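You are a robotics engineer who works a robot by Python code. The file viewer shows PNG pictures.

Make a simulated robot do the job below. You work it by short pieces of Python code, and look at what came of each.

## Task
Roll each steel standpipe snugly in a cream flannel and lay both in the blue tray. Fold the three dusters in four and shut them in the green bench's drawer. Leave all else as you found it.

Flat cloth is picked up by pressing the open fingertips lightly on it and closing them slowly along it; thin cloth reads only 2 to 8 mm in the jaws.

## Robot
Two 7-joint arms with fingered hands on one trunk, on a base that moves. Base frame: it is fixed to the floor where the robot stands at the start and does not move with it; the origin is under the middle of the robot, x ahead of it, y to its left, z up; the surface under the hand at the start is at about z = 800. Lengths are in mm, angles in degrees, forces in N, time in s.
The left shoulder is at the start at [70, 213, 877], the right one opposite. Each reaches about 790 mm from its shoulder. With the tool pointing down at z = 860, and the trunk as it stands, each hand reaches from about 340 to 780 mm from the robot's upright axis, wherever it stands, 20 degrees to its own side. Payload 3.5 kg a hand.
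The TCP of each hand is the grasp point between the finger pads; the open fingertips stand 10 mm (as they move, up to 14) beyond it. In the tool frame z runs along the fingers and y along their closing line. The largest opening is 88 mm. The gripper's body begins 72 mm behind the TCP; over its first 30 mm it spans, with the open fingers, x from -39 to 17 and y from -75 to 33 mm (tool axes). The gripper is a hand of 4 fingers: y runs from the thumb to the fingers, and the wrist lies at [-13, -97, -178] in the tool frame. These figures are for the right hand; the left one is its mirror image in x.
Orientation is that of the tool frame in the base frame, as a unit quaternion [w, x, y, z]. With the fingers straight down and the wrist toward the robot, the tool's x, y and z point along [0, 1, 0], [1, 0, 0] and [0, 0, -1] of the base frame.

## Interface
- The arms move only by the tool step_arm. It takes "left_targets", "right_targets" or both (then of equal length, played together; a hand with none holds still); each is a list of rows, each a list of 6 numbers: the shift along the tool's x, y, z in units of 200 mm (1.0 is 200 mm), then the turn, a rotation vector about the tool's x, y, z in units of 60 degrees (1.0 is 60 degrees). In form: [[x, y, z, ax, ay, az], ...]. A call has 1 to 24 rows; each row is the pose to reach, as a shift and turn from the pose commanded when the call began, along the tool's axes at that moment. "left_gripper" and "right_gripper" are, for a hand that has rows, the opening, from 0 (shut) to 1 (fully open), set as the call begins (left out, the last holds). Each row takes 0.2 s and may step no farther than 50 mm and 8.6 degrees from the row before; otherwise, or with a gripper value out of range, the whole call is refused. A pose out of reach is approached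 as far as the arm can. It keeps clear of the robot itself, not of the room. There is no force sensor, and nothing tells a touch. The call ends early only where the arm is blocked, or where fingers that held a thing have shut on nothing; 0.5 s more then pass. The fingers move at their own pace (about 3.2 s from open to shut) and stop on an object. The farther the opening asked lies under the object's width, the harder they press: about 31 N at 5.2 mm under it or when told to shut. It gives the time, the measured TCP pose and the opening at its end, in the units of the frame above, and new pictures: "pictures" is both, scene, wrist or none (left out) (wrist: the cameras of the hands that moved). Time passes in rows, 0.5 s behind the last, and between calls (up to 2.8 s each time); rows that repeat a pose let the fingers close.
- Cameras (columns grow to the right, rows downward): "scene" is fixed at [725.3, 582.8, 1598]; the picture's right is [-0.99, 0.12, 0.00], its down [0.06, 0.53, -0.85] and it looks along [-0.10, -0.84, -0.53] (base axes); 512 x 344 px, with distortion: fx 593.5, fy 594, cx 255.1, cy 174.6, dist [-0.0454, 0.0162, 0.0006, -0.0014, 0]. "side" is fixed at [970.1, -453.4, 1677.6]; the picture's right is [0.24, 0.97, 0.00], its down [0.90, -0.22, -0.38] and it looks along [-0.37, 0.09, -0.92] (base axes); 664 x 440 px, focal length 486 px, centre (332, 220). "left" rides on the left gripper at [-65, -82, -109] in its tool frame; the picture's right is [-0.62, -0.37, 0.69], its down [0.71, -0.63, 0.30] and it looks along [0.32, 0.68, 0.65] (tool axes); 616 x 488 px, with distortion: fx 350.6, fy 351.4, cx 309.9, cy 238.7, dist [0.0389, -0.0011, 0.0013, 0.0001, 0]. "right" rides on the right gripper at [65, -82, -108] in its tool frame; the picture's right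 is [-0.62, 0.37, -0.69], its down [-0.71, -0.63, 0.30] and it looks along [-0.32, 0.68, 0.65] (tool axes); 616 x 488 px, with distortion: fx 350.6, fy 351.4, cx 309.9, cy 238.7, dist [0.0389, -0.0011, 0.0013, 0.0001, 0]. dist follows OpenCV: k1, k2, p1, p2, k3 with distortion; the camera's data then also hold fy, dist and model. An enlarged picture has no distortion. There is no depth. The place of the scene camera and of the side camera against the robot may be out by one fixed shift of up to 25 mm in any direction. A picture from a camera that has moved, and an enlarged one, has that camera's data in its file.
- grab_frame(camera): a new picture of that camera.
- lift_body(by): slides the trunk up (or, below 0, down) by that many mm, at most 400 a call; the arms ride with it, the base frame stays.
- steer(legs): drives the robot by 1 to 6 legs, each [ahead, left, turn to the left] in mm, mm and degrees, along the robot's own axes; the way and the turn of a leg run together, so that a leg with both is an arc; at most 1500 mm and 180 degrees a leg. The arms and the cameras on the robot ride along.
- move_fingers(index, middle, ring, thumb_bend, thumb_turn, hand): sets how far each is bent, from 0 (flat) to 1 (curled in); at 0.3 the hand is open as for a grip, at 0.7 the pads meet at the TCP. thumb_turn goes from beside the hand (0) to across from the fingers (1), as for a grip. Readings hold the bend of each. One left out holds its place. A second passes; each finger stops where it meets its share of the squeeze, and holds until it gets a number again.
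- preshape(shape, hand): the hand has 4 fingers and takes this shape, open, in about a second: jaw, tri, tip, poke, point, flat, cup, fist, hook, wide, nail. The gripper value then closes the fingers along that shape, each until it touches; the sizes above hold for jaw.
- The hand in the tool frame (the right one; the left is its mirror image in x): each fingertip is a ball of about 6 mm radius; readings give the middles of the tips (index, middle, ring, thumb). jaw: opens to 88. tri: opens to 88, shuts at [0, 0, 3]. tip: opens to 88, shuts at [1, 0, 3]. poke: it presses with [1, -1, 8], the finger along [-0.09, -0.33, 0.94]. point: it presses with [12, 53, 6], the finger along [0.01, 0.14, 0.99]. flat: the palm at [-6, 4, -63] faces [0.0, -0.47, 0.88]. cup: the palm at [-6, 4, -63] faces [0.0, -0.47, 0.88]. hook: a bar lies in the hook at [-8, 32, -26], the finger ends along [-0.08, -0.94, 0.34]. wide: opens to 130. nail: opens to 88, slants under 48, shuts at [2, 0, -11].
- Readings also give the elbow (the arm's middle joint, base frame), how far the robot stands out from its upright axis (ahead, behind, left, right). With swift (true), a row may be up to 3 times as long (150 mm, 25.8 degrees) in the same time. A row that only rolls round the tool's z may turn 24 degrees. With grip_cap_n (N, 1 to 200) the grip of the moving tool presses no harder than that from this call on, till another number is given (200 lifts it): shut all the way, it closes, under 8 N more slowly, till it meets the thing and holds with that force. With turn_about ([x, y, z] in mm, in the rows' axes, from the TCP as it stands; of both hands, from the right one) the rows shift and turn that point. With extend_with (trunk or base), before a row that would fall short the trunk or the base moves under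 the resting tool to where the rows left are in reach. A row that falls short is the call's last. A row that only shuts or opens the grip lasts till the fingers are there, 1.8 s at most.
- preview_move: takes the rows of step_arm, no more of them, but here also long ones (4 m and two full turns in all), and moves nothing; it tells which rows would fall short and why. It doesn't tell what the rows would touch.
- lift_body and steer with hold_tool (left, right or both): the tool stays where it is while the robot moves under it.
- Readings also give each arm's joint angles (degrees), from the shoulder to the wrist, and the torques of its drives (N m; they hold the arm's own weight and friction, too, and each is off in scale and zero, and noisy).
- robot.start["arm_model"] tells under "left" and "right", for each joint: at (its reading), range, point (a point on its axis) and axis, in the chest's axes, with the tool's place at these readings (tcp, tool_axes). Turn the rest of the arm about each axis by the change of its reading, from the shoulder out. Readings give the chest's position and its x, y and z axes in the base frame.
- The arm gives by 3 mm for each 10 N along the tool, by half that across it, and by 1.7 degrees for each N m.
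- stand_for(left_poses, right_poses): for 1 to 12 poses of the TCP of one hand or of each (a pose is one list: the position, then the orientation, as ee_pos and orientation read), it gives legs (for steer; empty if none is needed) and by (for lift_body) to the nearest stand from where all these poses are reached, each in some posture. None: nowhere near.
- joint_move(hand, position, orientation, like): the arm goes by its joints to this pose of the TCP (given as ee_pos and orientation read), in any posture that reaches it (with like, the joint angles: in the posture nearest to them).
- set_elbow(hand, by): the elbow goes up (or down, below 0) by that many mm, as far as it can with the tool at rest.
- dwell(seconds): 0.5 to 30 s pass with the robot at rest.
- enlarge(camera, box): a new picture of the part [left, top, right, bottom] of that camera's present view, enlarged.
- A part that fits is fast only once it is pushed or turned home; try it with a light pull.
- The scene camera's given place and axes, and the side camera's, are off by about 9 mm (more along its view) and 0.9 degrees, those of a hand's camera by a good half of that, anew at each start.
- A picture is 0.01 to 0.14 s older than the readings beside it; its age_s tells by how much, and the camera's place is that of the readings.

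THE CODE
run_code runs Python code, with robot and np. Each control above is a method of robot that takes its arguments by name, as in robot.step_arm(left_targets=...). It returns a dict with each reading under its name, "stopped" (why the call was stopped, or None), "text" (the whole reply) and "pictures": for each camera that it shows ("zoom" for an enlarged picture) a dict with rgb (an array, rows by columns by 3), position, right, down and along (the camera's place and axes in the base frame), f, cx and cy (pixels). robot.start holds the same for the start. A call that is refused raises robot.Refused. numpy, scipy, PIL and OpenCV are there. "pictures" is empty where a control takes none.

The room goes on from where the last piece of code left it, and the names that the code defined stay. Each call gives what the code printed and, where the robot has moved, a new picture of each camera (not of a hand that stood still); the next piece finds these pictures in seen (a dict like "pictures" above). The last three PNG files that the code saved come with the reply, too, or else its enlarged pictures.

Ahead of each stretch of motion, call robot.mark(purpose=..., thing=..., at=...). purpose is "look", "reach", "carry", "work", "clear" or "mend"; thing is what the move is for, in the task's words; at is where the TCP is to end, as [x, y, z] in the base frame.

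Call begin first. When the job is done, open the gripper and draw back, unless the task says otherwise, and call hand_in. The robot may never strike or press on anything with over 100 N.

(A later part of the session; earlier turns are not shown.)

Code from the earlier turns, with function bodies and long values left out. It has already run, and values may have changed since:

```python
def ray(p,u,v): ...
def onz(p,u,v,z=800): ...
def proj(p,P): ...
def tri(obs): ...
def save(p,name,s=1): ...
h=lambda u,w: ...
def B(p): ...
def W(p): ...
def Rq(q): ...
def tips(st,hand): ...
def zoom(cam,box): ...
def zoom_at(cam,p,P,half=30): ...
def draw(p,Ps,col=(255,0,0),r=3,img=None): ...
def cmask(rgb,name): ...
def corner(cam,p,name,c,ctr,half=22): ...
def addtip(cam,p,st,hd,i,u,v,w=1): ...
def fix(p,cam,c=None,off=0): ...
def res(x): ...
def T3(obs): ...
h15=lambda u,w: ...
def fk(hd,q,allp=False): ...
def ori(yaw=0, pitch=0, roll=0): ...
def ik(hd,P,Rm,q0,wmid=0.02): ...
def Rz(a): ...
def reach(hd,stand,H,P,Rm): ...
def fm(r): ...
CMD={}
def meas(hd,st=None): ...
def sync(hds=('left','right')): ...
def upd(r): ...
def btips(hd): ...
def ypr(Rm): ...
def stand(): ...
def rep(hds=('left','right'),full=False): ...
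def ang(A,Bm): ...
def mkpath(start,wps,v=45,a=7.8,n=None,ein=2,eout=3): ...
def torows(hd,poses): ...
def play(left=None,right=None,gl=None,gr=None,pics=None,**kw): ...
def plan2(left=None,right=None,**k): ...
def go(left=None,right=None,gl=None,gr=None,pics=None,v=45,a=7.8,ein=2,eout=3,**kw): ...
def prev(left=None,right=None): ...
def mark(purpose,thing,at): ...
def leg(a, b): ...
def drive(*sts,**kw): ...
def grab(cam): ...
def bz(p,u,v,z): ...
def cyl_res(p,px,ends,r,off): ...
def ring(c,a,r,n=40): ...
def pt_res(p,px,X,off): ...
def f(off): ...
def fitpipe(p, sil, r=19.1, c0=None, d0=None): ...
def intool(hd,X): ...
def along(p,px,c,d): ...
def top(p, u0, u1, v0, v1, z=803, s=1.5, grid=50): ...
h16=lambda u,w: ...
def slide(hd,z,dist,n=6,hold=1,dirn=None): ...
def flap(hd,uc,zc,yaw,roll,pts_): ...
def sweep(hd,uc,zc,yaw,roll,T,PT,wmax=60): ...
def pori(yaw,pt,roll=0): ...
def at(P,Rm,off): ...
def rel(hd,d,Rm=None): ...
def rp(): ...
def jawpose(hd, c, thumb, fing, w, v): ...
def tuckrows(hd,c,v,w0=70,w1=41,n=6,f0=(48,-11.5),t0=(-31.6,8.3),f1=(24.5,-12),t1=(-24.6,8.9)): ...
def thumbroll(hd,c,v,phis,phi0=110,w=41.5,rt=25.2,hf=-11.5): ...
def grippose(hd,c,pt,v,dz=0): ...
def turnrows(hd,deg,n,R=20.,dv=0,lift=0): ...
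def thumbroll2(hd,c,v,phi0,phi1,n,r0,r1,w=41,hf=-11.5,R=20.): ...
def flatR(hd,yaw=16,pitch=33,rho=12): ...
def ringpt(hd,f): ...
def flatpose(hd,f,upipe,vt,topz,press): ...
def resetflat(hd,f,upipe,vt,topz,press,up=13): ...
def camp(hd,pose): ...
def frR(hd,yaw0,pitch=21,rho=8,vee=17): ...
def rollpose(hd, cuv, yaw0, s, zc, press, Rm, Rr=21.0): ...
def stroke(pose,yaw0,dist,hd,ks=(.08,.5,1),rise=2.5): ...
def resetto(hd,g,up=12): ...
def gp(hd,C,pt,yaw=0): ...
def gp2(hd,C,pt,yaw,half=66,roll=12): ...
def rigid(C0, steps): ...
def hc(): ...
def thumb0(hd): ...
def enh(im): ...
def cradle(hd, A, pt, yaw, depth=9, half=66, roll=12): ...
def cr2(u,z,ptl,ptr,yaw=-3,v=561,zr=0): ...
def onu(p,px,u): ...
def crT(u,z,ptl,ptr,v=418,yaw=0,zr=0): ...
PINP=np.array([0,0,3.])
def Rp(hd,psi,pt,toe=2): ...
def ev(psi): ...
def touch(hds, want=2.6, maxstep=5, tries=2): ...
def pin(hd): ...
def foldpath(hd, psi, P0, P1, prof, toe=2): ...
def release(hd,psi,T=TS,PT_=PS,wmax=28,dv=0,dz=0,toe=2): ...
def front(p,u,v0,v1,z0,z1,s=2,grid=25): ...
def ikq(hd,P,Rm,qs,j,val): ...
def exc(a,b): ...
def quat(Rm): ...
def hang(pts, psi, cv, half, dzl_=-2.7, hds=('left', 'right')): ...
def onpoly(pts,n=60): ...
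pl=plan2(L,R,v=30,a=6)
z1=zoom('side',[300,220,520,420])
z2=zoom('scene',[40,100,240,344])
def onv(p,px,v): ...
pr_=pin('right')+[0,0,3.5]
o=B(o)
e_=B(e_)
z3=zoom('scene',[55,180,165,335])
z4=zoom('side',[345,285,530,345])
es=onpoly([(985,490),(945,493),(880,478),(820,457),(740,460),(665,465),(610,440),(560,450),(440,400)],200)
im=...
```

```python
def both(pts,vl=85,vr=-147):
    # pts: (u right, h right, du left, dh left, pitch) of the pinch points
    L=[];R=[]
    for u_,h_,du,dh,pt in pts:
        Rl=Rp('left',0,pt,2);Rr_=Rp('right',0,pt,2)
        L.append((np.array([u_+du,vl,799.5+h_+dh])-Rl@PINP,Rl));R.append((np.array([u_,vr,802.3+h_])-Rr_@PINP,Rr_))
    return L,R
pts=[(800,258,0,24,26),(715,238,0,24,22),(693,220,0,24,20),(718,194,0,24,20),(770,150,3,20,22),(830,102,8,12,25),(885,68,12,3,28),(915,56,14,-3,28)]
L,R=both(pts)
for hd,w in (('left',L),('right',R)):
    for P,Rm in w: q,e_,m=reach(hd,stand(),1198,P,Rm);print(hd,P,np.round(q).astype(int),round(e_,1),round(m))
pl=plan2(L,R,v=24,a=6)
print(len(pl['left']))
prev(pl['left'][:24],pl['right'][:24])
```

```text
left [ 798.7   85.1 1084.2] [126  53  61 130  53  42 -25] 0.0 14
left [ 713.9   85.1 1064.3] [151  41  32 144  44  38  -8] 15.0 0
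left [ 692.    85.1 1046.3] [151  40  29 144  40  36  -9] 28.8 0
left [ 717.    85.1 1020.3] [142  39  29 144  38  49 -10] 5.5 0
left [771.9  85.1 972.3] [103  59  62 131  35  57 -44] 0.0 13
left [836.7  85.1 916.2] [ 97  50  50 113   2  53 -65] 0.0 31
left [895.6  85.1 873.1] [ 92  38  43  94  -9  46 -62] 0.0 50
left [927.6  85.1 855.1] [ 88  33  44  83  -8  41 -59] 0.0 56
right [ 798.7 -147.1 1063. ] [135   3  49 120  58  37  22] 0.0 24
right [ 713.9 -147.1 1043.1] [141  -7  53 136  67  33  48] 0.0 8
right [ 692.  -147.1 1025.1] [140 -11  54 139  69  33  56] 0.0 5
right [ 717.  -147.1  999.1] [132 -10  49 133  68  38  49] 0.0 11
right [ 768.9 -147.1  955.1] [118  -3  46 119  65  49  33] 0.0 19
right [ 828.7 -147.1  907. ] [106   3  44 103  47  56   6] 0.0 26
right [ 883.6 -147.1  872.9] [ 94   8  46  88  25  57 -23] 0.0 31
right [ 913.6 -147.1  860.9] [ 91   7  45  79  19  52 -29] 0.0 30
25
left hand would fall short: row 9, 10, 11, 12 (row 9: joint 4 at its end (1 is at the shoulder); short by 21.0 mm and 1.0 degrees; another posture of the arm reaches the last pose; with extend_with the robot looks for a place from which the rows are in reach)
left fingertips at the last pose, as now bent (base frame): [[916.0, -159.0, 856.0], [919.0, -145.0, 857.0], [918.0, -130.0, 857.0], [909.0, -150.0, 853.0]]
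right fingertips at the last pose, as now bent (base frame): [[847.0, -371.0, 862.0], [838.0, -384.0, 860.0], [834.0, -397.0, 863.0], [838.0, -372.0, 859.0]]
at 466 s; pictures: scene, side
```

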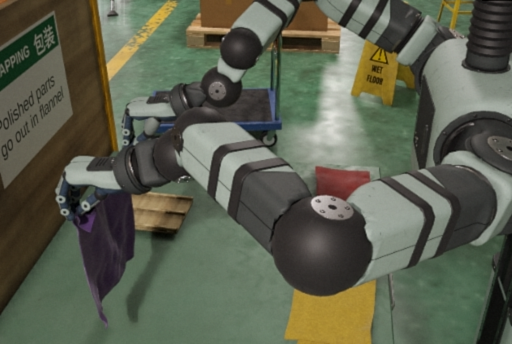

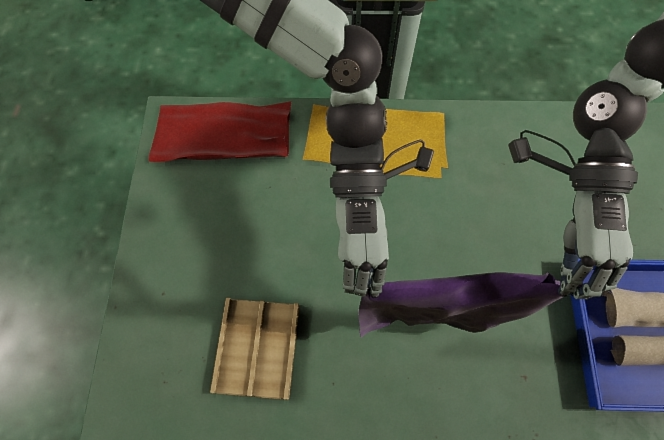

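```python
pts=[(735,245,0,24,24),(695,222,0,24,20),(712,194,0,24,20),(762,150,3,20,22),(820,102,8,12,25),(875,68,12,3,28),(905,56,14,-3,28)]
L,R=both(pts+[(860,12,14,0,10),(910,12,14,0,10)])
for S_ in [(170,-110,0),(170,-70,0),(185,-90,0)]:
    print(S_)
    for hd,w in (('left',L),('right',R)):
        print(hd,[(round(e_,1),round(m)) for P,Rm in w for q,e_,m in [reach(hd,S_,1198,P,Rm)]])
    for hd,P,Rm in [('left',(858,68,806),Rp('left',0,0,0)),('right',(858,-122,809),Rp('right',0,0,0)),('left',(700,68,816),Rp('left',0,25,0)),('right',(790,-27,809),pori(90,0,0)),('left',(790,-27,809),pori(-90,0,0))]:
        q,e_,m=reach(hd,S_,1198,P,Rm);print('   ',hd,P,np.round(q).astype(int),round(e_,1),round(m))
```

```text
(170, -110, 0)
left [(np.float64(0.0), 23), (np.float64(0.0), 16), (np.float64(0.0), 21), (np.float64(0.0), 34), (np.float64(0.0), 54), (np.float64(0.0), 50), (np.float64(0.0), 44), (np.float64(0.0), 43), (np.float64(10.2), 9)]
right [(np.float64(0.0), 28), (np.float64(0.0), 26), (np.float64(0.0), 27), (np.float64(0.1), 29), (np.float64(0.0), 29), (np.float64(0.0), 25), (np.float64(0.0), 21), (np.float64(0.0), 22), (np.float64(15.2), 6)]
    left (858, 68, 806) [ 82  13  56  41  28   2 -48] 0.0 36
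    right (858, -122, 809) [ 74 -20 -22  12   0 -28  31] 0.4 3
    left (700, 68, 816) [ 84  37  35 106 -31  60 -74] 0.0 38
    right (790, -27, 809) [ 73 -15  35  11   0 -51 -88] 31.2 8
    left (790, -27, 809) [  74    0   38   11    0  -64 -100] 8.2 9
(170, -70, 0)
left [(np.float64(0.0), 24), (np.float64(0.0), 17), (np.float64(0.0), 21), (np.float64(0.0), 35), (np.float64(0.0), 54), (np.float64(0.0), 47), (np.float64(0.0), 40), (np.float64(0.0), 39), (np.float64(11.3), 9)]
right [(np.float64(0.1), 28), (np.float64(0.1), 21), (np.float64(0.0), 26), (np.float64(0.0), 28), (np.float64(0.0), 35), (np.float64(0.0), 31), (np.float64(0.0), 26), (np.float64(0.0), 26), (np.float64(7.4), 9)]
    left (858, 68, 806) [ 80   8  59  37  31   4 -48] 0.0 31
    right (858, -122, 809) [ 81 -12  25  26  24 -12 -15] 0.0 11
    left (700, 68, 816) [ 82  33  41 105 -25  65 -72] 0.0 39
    right (790, -27, 809) [ 74 -12  36  11   0 -54 -91] 22.6 9
    left (790, -27, 809) [ 74  -4  37  11   0 -61 -97] 10.8 9
(185, -90, 0)
left [(np.float64(0.0), 20), (np.float64(0.0), 13), (np.float64(0.0), 17), (np.float64(0.0), 31), (np.float64(0.0), 50), (np.float64(0.0), 50), (np.float64(0.0), 45), (np.float64(0.0), 44), (np.float64(0.0), 19)]
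right [(np.float64(0.0), 26), (np.float64(0.0), 20), (np.float64(0.0), 25), (np.float64(0.0), 26), (np.float64(0.0), 34), (np.float64(0.0), 29), (np.float64(0.0), 24), (np.float64(0.0), 26), (np.float64(0.0), 8)]
    left (858, 68, 806) [ 82  15  60  49  31   9 -48] 0.0 38
    right (858, -122, 809) [ 81  -9  44  31  33  -1 -29] 0.0 14
    left (700, 68, 816) [ 84  34  34 108 -35  65 -76] 0.0 36
    right (790, -27, 809) [ 73 -14  35  11   0 -54 -89] 16.7 9
    left (790, -27, 809) [ 76   0  37  18  -1 -61 -97] 0.1 16
at 466 s; pictures: none, as the robot has not moved
```

```python
mark('work','purple duster',(880,-110,860))
drive((165,-75,0))
rep()
vl=CMD['left'][0][1];vr=CMD['right'][0][1];vm=(vl+vr)/2;vl,vr=vm+116.5,vm-116.5
du0=stand()[0]-165
pts=[(715,247,0,24,24),(677,222,0,24,20),(692,194,0,24,20),(741,150,3,20,22),(798,102,8,12,25),(852,70,12,3,28),(882,60,14,-3,28)]
L,R=both([(p[0]+du0,)+p[1:] for p in pts],vl,vr)
pl=plan2(L,R,v=24,a=6);print(len(pl['left']),vl,vr)
prev(pl['left'][:24],pl['right'][:24])
```

```text
t 468.0 stand [163.1 -75.5   0.1] H 1197.3
  left [ 794.4  123.2 1100.2] ypr [-2.  28.1 -1.2] err [0. 0. 0.] w 0.0 q [104, 51, 85, 107, 47, 39, -50]
  right [ 795.4 -109.1 1078.9] ypr [ 2.3 28.   0.9] err [0. 0. 0.] w 0.0 q [121, 13, 59, 98, 51, 38, -11]
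21 123.53077732431431 -109.46922267568569
every row is in reach
left fingertips at the last pose, as now bent (base frame): [[898.0, -114.0, 858.0], [900.0, -101.0, 858.0], [900.0, -86.0, 858.0], [890.0, -106.0, 854.0]]
right fingertips at the last pose, as now bent (base frame): [[828.0, -327.0, 864.0], [820.0, -341.0, 862.0], [815.0, -353.0, 864.0], [819.0, -328.0, 860.0]]
at 469 s; pictures: scene, right, left, side
```

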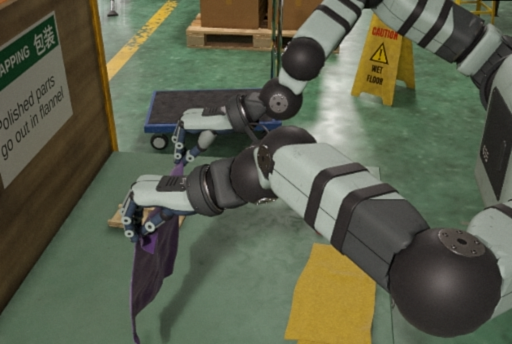

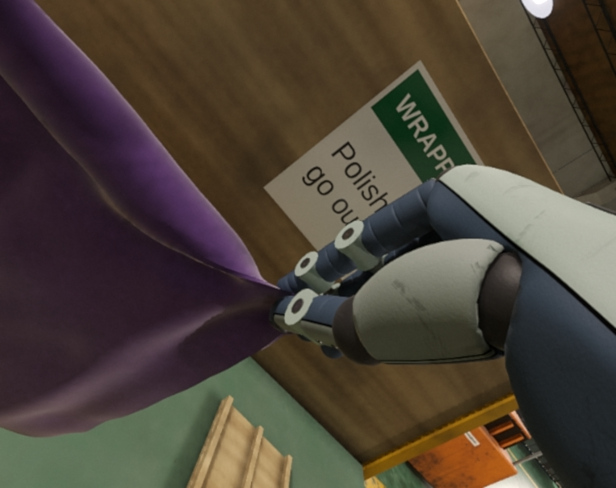

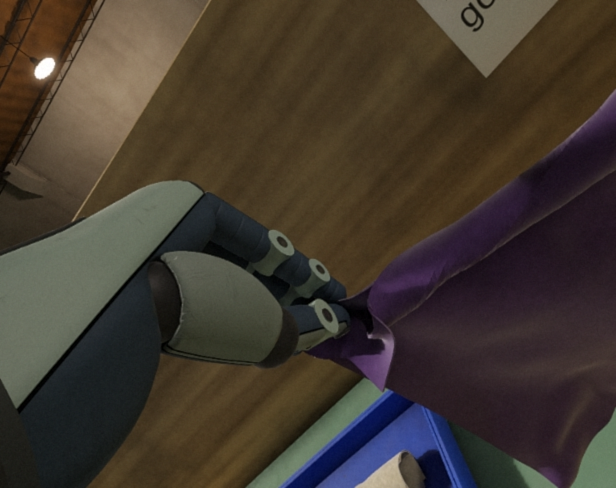

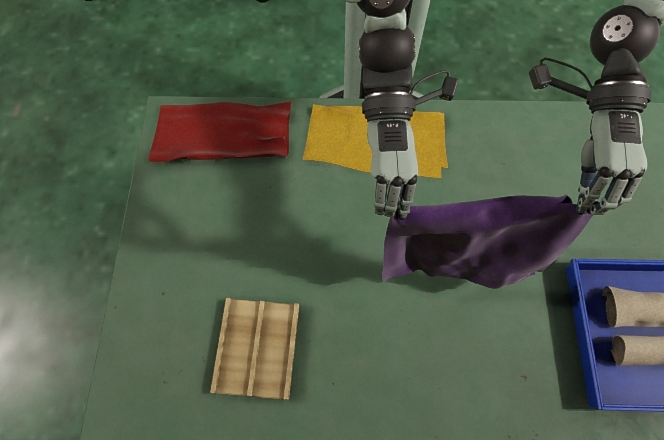

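```python
z1=zoom('side',[365,170,615,310]); z2=zoom('scene',[90,130,230,344])
save(enh(z1['rgb']),'z1.png',2);save(enh(z2['rgb']),'z2.png',2)
```

```text
at 471 s; pictures: z1.png, z2.png
```

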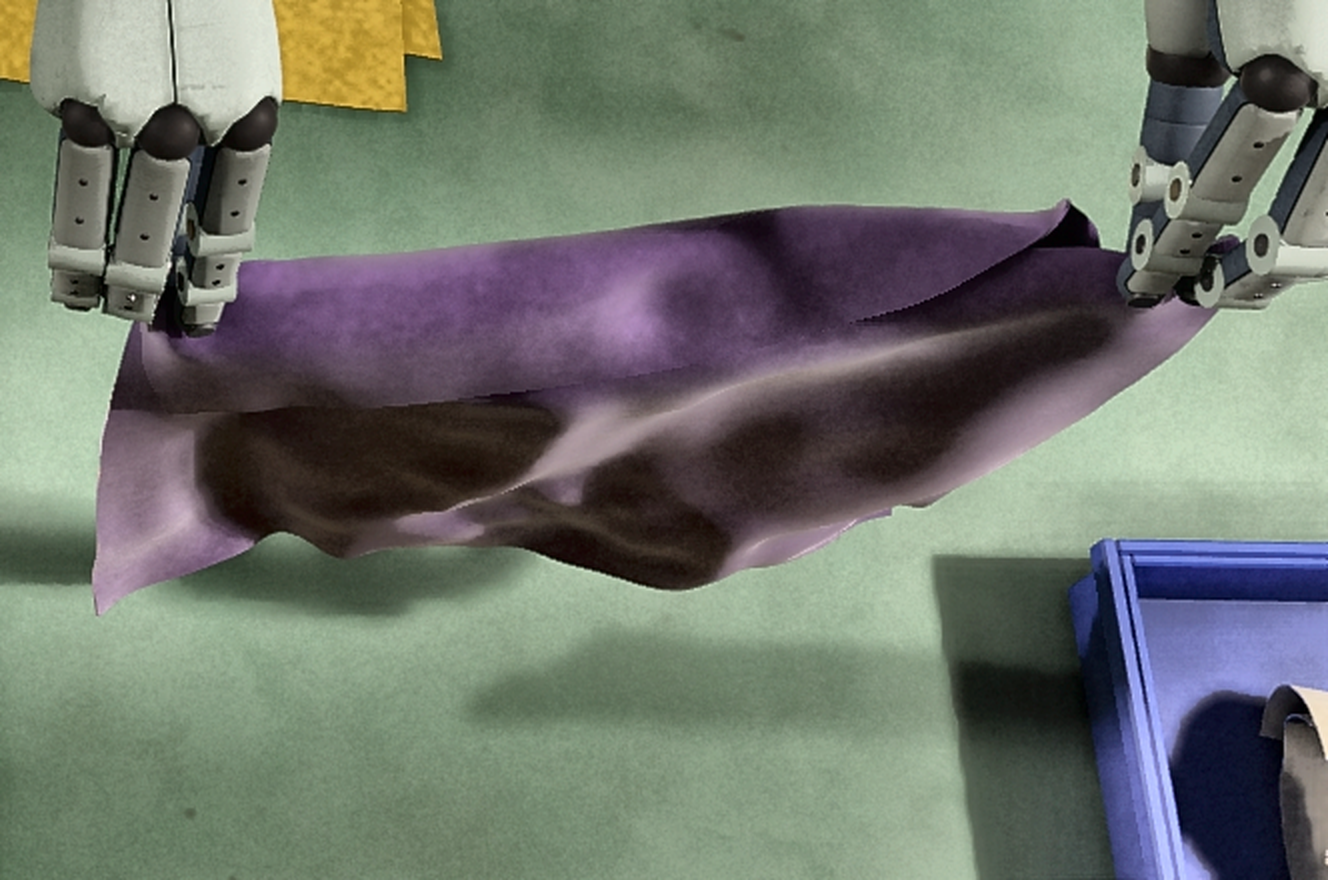

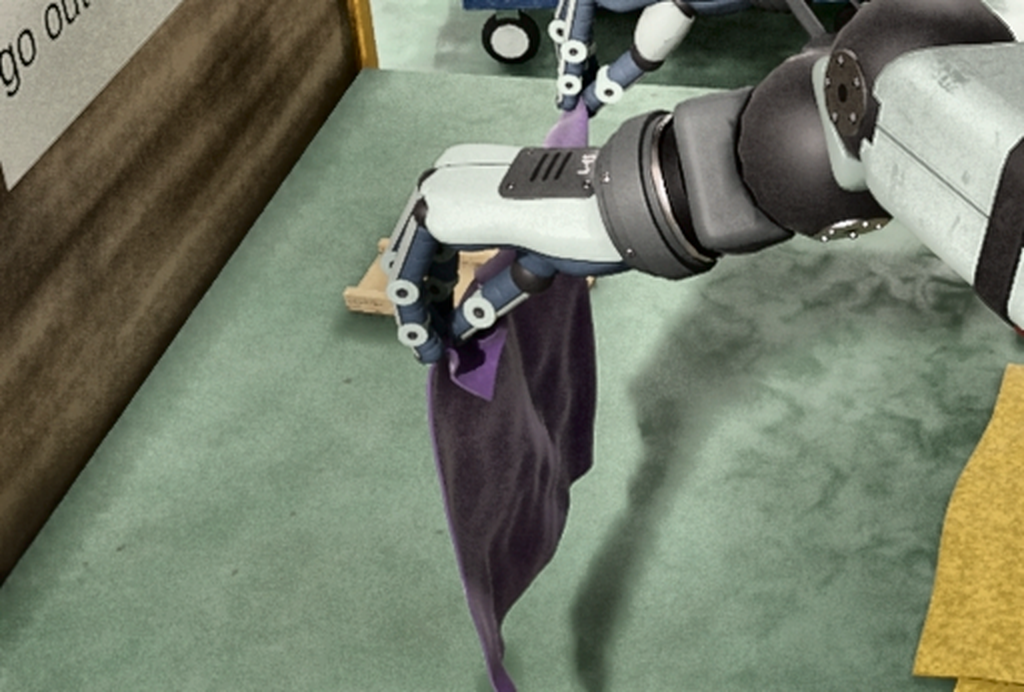

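```python
mark('work','purple duster',pl['right'][-1][0])
r=play(pl['left'],pl['right'],pics='wrist')
rep()
z1=zoom('side',[335,180,555,350]); z2=zoom('scene',[100,200,270,344])
save(enh(z1['rgb']),'z1.png',2);save(enh(z2['rgb']),'z2.png',2)
```

```text
t 476.7 stand [163.1 -75.6   0.1] H 1197.2
  left [893.  123.8 860.2] ypr [-2.3 28.  -0.9] err [0.3 0.2 1.1] w 0.0 q [77, 30, 67, 62, -1, 28, -72]
  right [ 879.2 -109.7  865.1] ypr [ 2.3 28.2  1. ] err [ 0.5 -0.1  0.2] w 0.0 q [91, -4, 32, 57, 18, 34, -18]
at 477 s; pictures: scene, right, left, side, z1.png, z2.png
```

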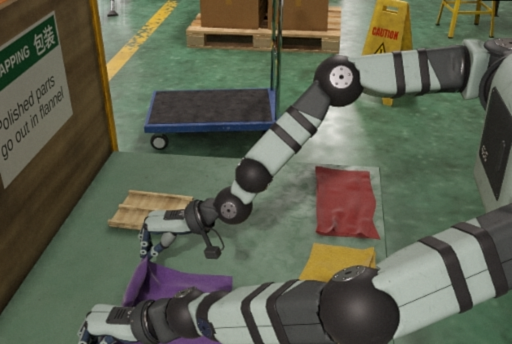

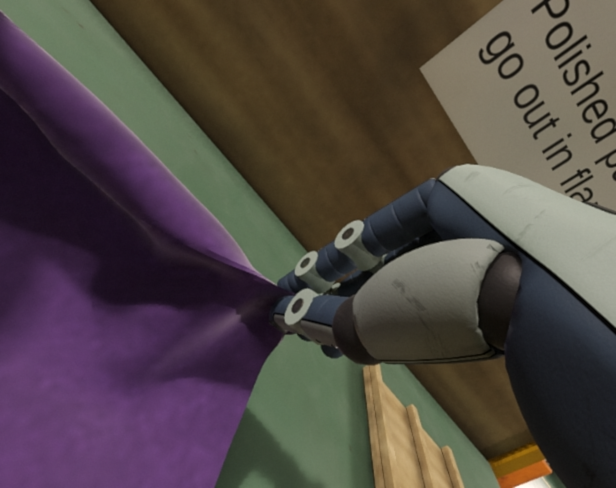

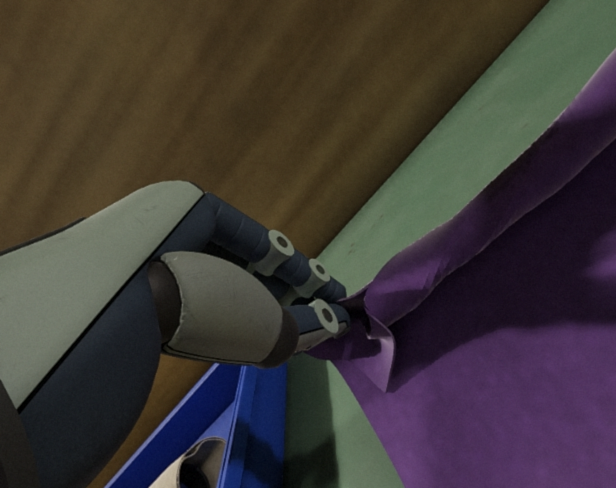

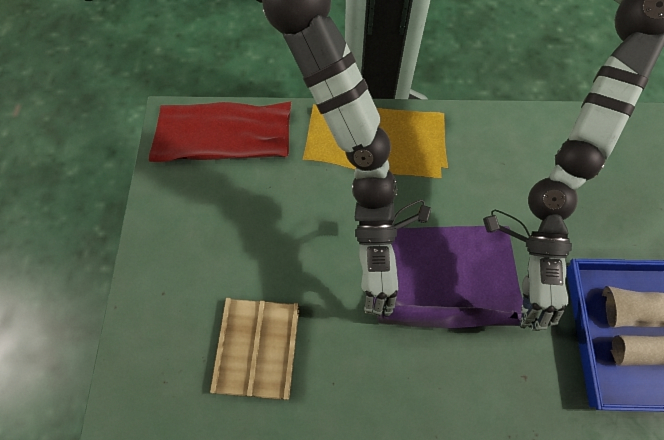

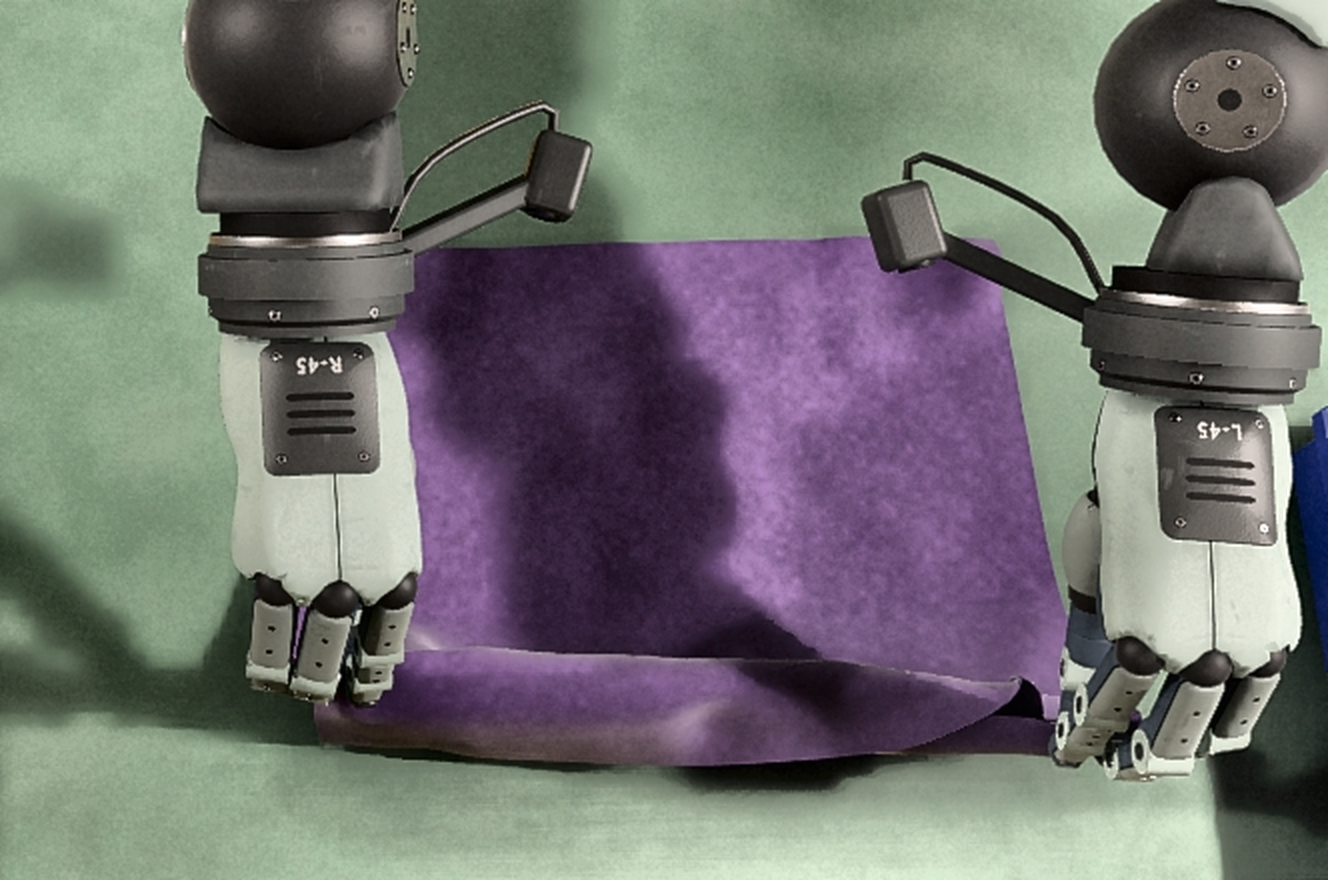

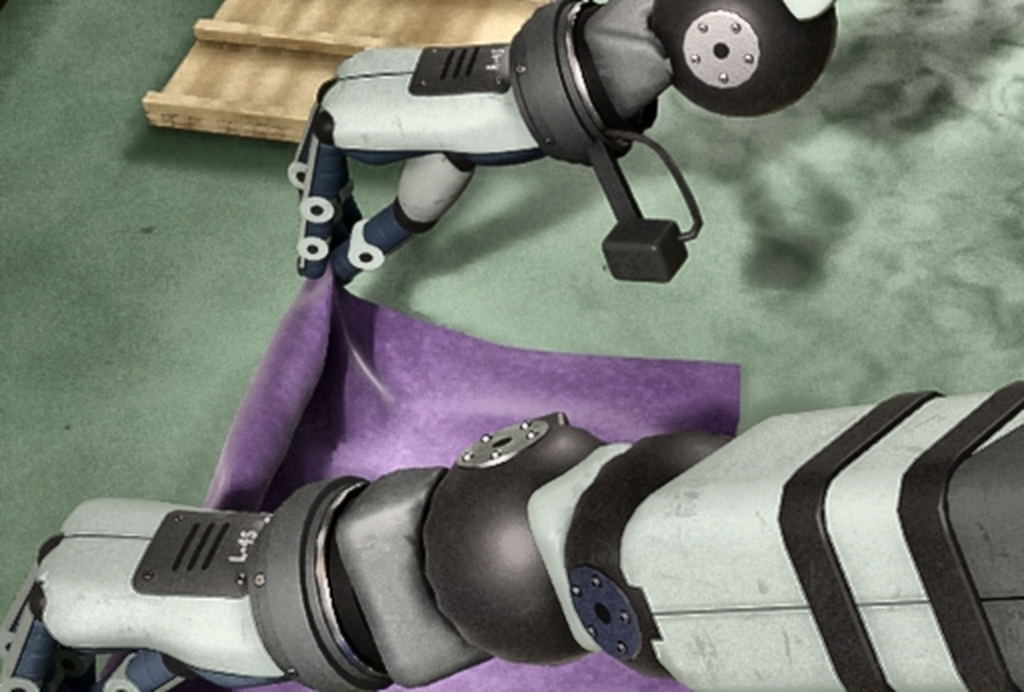

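```python
o,e_=ray(z1,*h(318,742));o=B(o);e_=B(e_);pr_=pin('right')+[0,0,3.5]
for t in np.arange(820,900,10): X=o+e_*t;print(X,round(float(np.linalg.norm(X-pr_)),1))
print(bz(z1,*h(997,238),804),bz(z1,*h(430,250),804),bz(z2,*h(740,365),804))
u0=pin('right')[0]
pts=[(u0-3,50,15,-6,26),(u0-15,35,21,-4,22),(u0-32,21,29,-2,18),(u0-46,12,35,0,15)]
L,R=both(pts,vl,vr)
mark('work','purple duster',R[-1][0])
r=go(L,R,v=14,a=5,ein=1,eout=2,pics='wrist')
rep()
z1=zoom('side',[335,180,555,350]); z2=zoom('scene',[100,200,270,344])
save(enh(z1['rgb']),'z1.png',2);save(enh(z2['rgb']),'z2.png',2)
```

```text
[ 905.6 -117.1  874.4] 28.0
[ 903.8 -116.2  864.6] 24.7
[ 902.  -115.3  854.8] 25.2
[ 900.2 -114.4  845.1] 29.3
[ 898.4 -113.5  835.3] 35.8
[ 896.6 -112.6  825.5] 43.7
[ 894.8 -111.7  815.7] 52.3
[ 893.  -110.8  805.9] 61.3
[701.2 147.2 804. ] [709.3 -65.  804. ] [ 721.7 -127.5  804. ]
t 478.5 stand [163.1 -75.6   0.1] H 1197.3
  left [868.6 123.7 815.6] ypr [-1.9 15.  -1.7] err [0.3 0.1 1.2] w 0.0 q [75, 27, 71, 57, 13, 21, -68]
  right [ 834.1 -110.5  818.6] ypr [ 2.2 15.3  1.4] err [ 0.8 -0.9  1.4] w 0.0 q [90, -3, 34, 61, 23, 26, -16]
at 479 s; pictures: scene, right, left, side, z1.png, z2.png
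```

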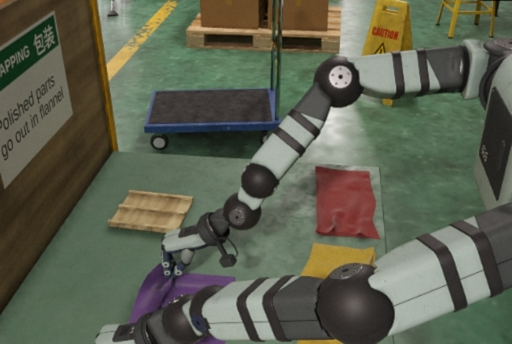

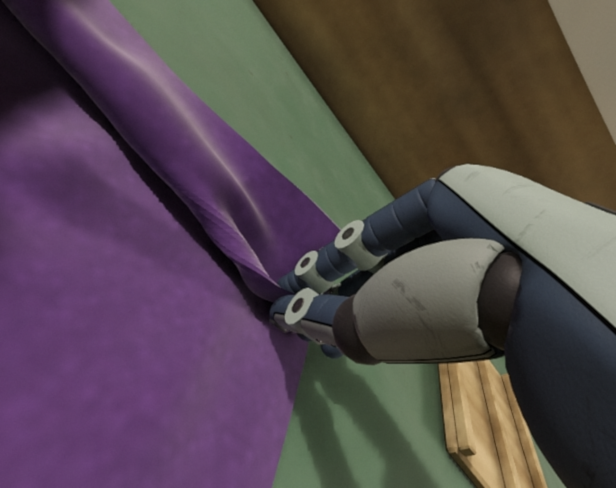

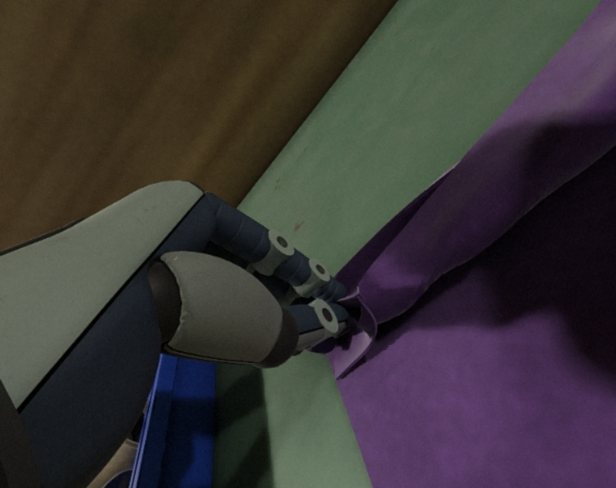

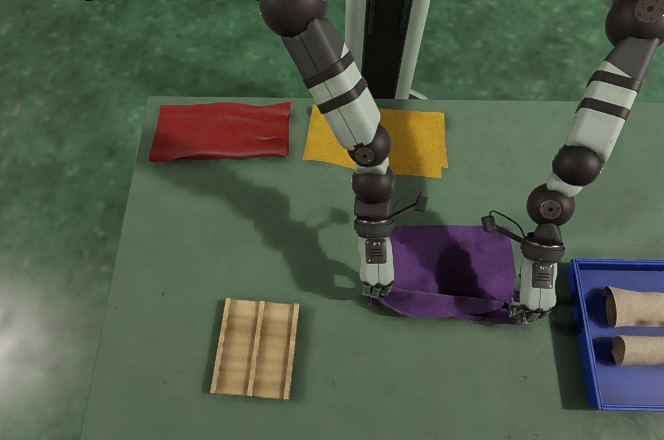

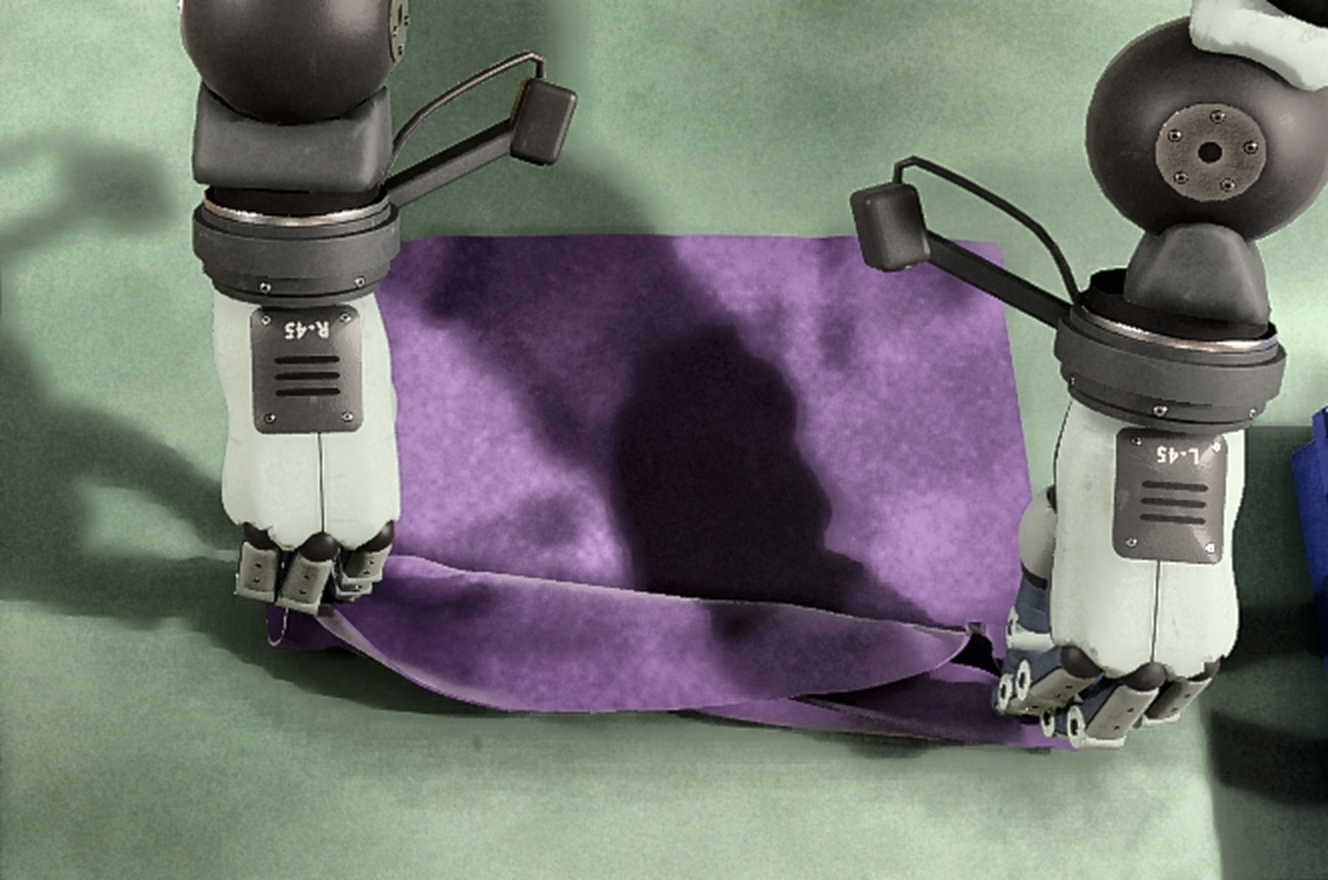

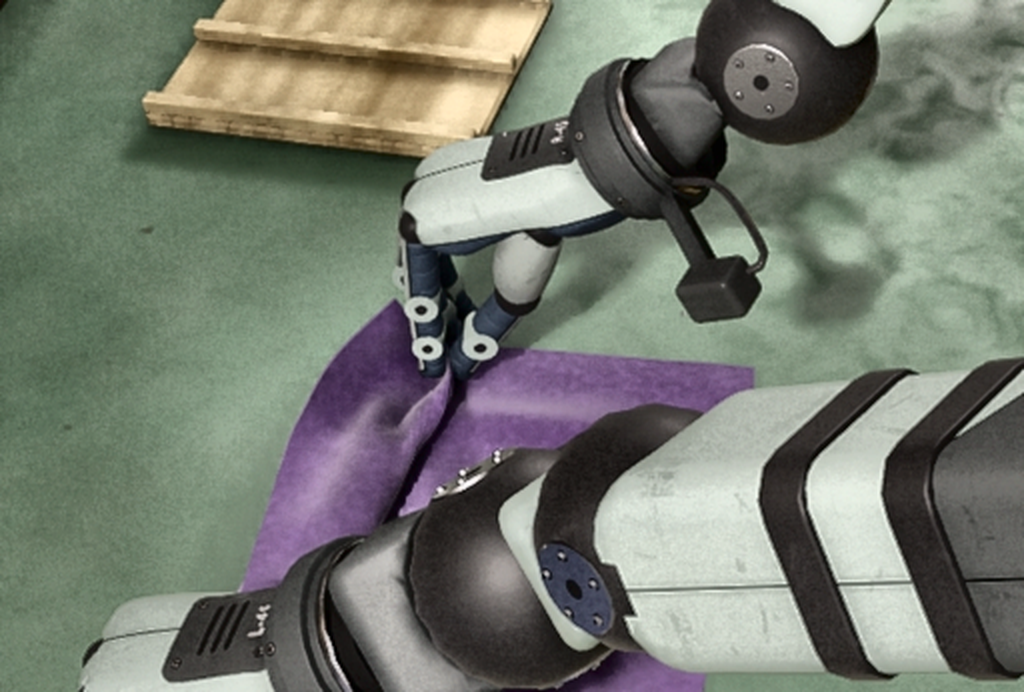

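```python
pts=[(860,12,26,0,17),(885,11,16,0,20),(907,11,9,0,23)]
L,R=both(pts,vl,vr)
pl=plan2(L,R,v=14,a=5,ein=1,eout=2)
prev(pl['left'],pl['right'])
for hd,w in (('left',L),('right',R)):
    print(hd,[(round(e_,1),round(m)) for P,Rm in w for q,e_,m in [reach(hd,stand(),1197,P,Rm)]])
mark('work','purple duster',R[-1][0])
r=play(pl['left'],pl['right'],pics='wrist')
rep()
z1=zoom('side',[335,190,555,360]); z2=zoom('scene',[90,200,260,344])
save(enh(z1['rgb']),'z1.png',2);save(enh(z2['rgb']),'z2.png',2)
```

```text
every row is in reach
left fingertips at the last pose, as now bent (base frame): [[919.0, -120.0, 811.0], [922.0, -106.0, 812.0], [921.0, -91.0, 813.0], [912.0, -113.0, 809.0]]
right fingertips at the last pose, as now bent (base frame): [[855.0, -334.0, 815.0], [846.0, -347.0, 812.0], [842.0, -360.0, 815.0], [845.0, -335.0, 812.0]]
left [(np.float64(0.0), 42), (np.float64(0.0), 37), (np.float64(0.0), 26)]
right [(np.float64(0.0), 23), (np.float64(0.0), 18), (np.float64(4.7), 3)]
t 482.0 stand [163.1 -75.6   0.1] H 1197.1
  left [915.2 123.7 813.5] ypr [-2.5 22.9 -0.8] err [0.3 0.  0.2] w 0.0 q [70, 17, 69, 35, 3, 13, -70]
  right [ 907.  -109.2  817.3] ypr [ 2.4 23.1  1.3] err [1.2 0.3 1.2] w 0.0 q [71, -14, 24, 14, 14, 8, -19]
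at 482 s; pictures: scene, right, left, side, z1.png, z2.png
```

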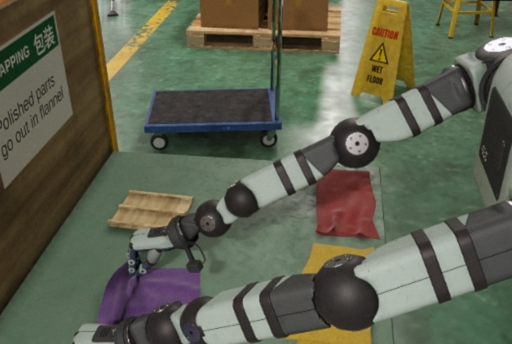

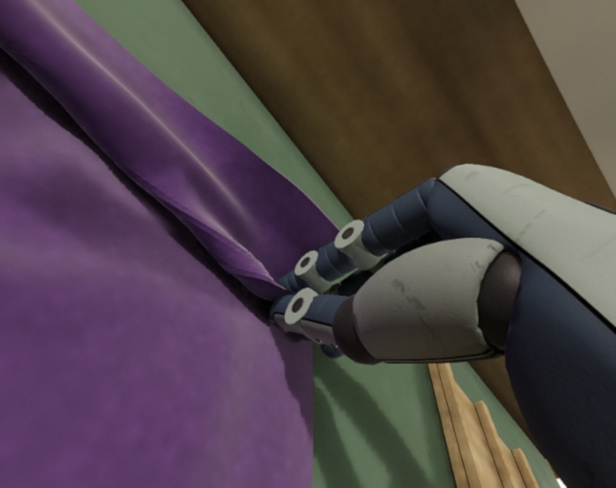

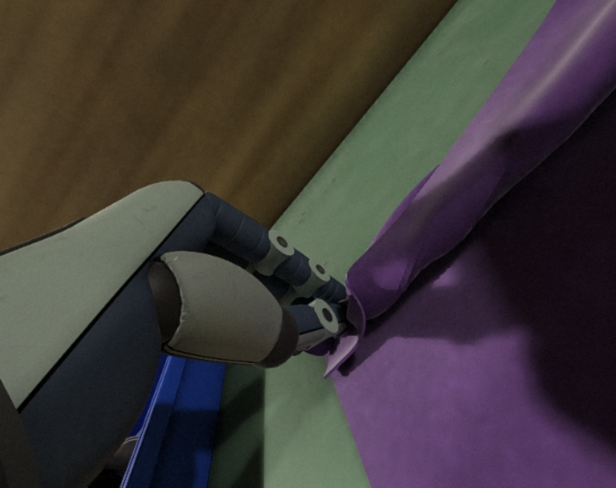

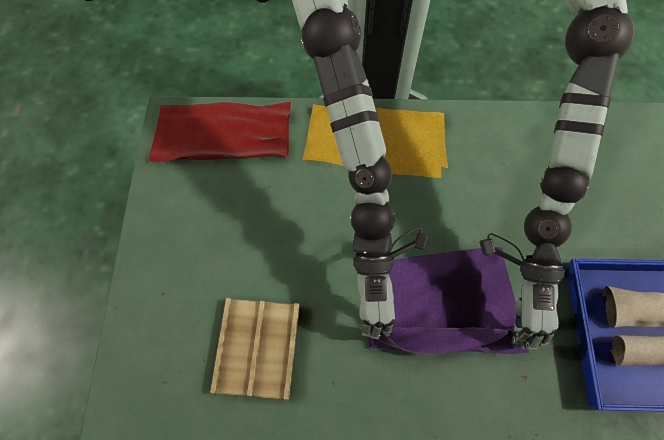

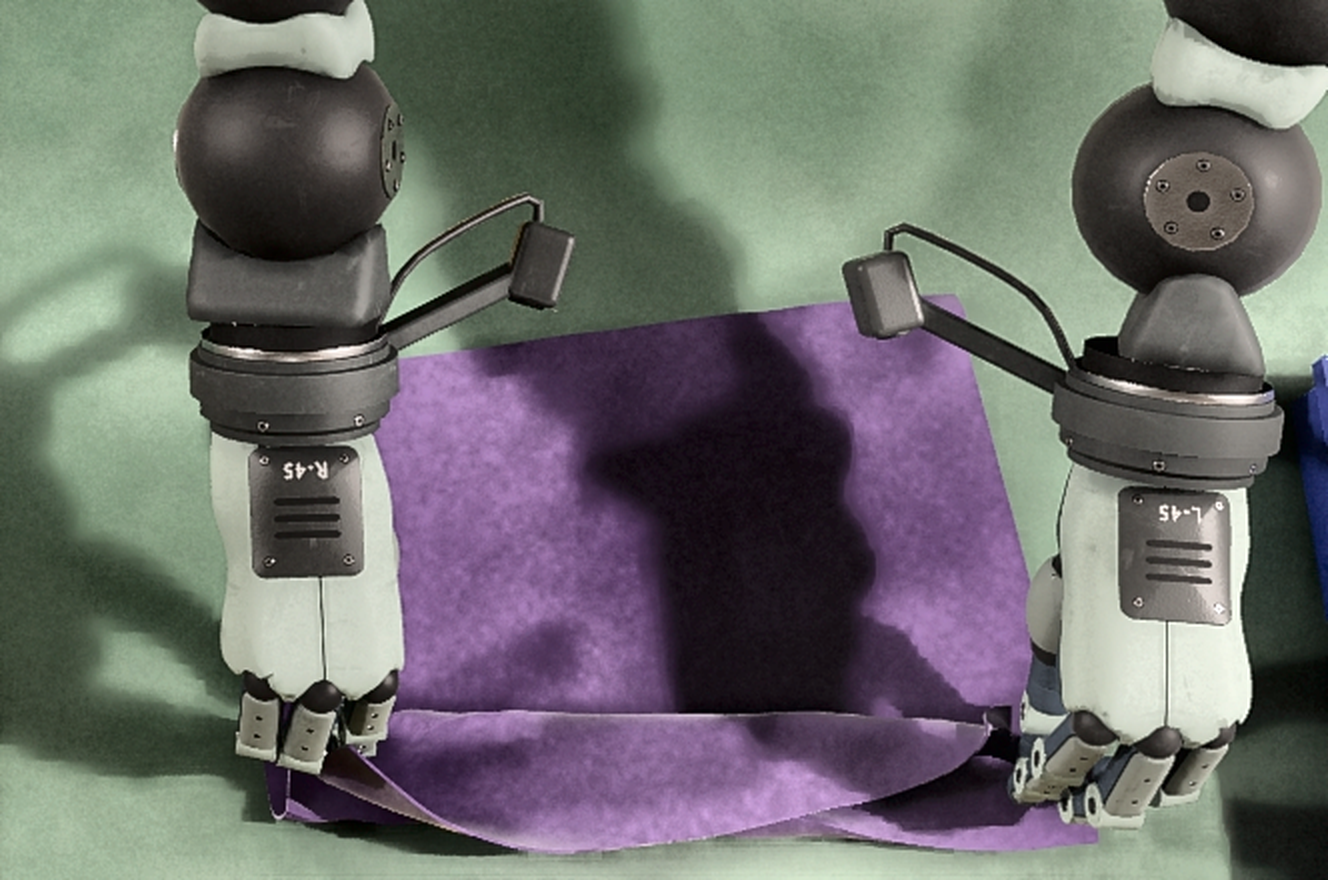

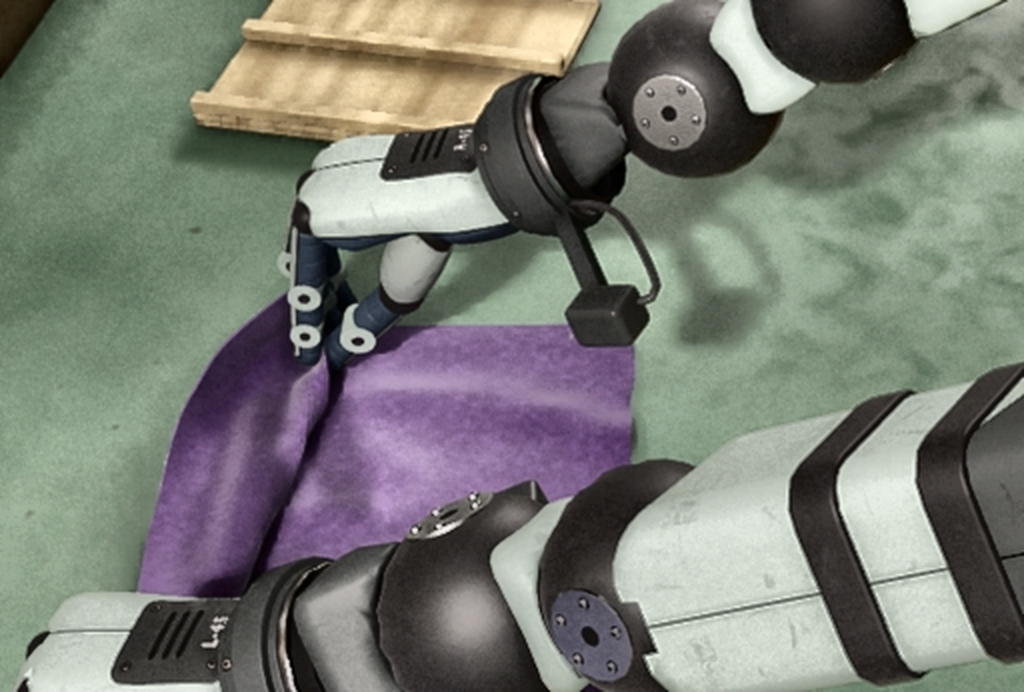

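```python
print(bz(z1,*h(955,295),804),bz(z1,*h(405,358),804),bz(z2,*h(633,326),804))
pts=[(905,33,9,-2,25)]
L,R=both(pts,vl,vr)
mark('mend','purple duster',R[-1][0]+[75,0,0])
r=go(L,R,v=14,a=5,ein=1,eout=1)
z1=zoom('side',[335,190,555,380]);save(enh(z1['rgb']),'z0.png',2)
s_=stand()
drive((s_[0]+75,s_[1],s_[2]))
rep()
z1=zoom('side',[335,230,565,410]); z2=zoom('scene',[50,200,230,344])
save(enh(z1['rgb']),'z1.png',2);save(enh(z2['rgb']),'z2.png',2)
```

```text
[744.5 126.5 804. ] [771.9 -76.5 804. ] [ 790.7 -142.4  804. ]
t 485.4 stand [238.6 -76.3   0. ] H 1197.2
  left [987.5 124.5 834.4] ypr [-2.3 25.  -1.1] err [0. 0. 0.] w 0.0 q [73, 22, 68, 45, 1, 18, -70]
  right [ 979.2 -109.4  838.2] ypr [ 2.4 24.9  1. ] err [0. 0. 0.] w 0.0 q [82, -11, 24, 35, 16, 19, -15]
at 486 s; pictures: scene, right, left, side, z0.png, z1.png, z2.png
```

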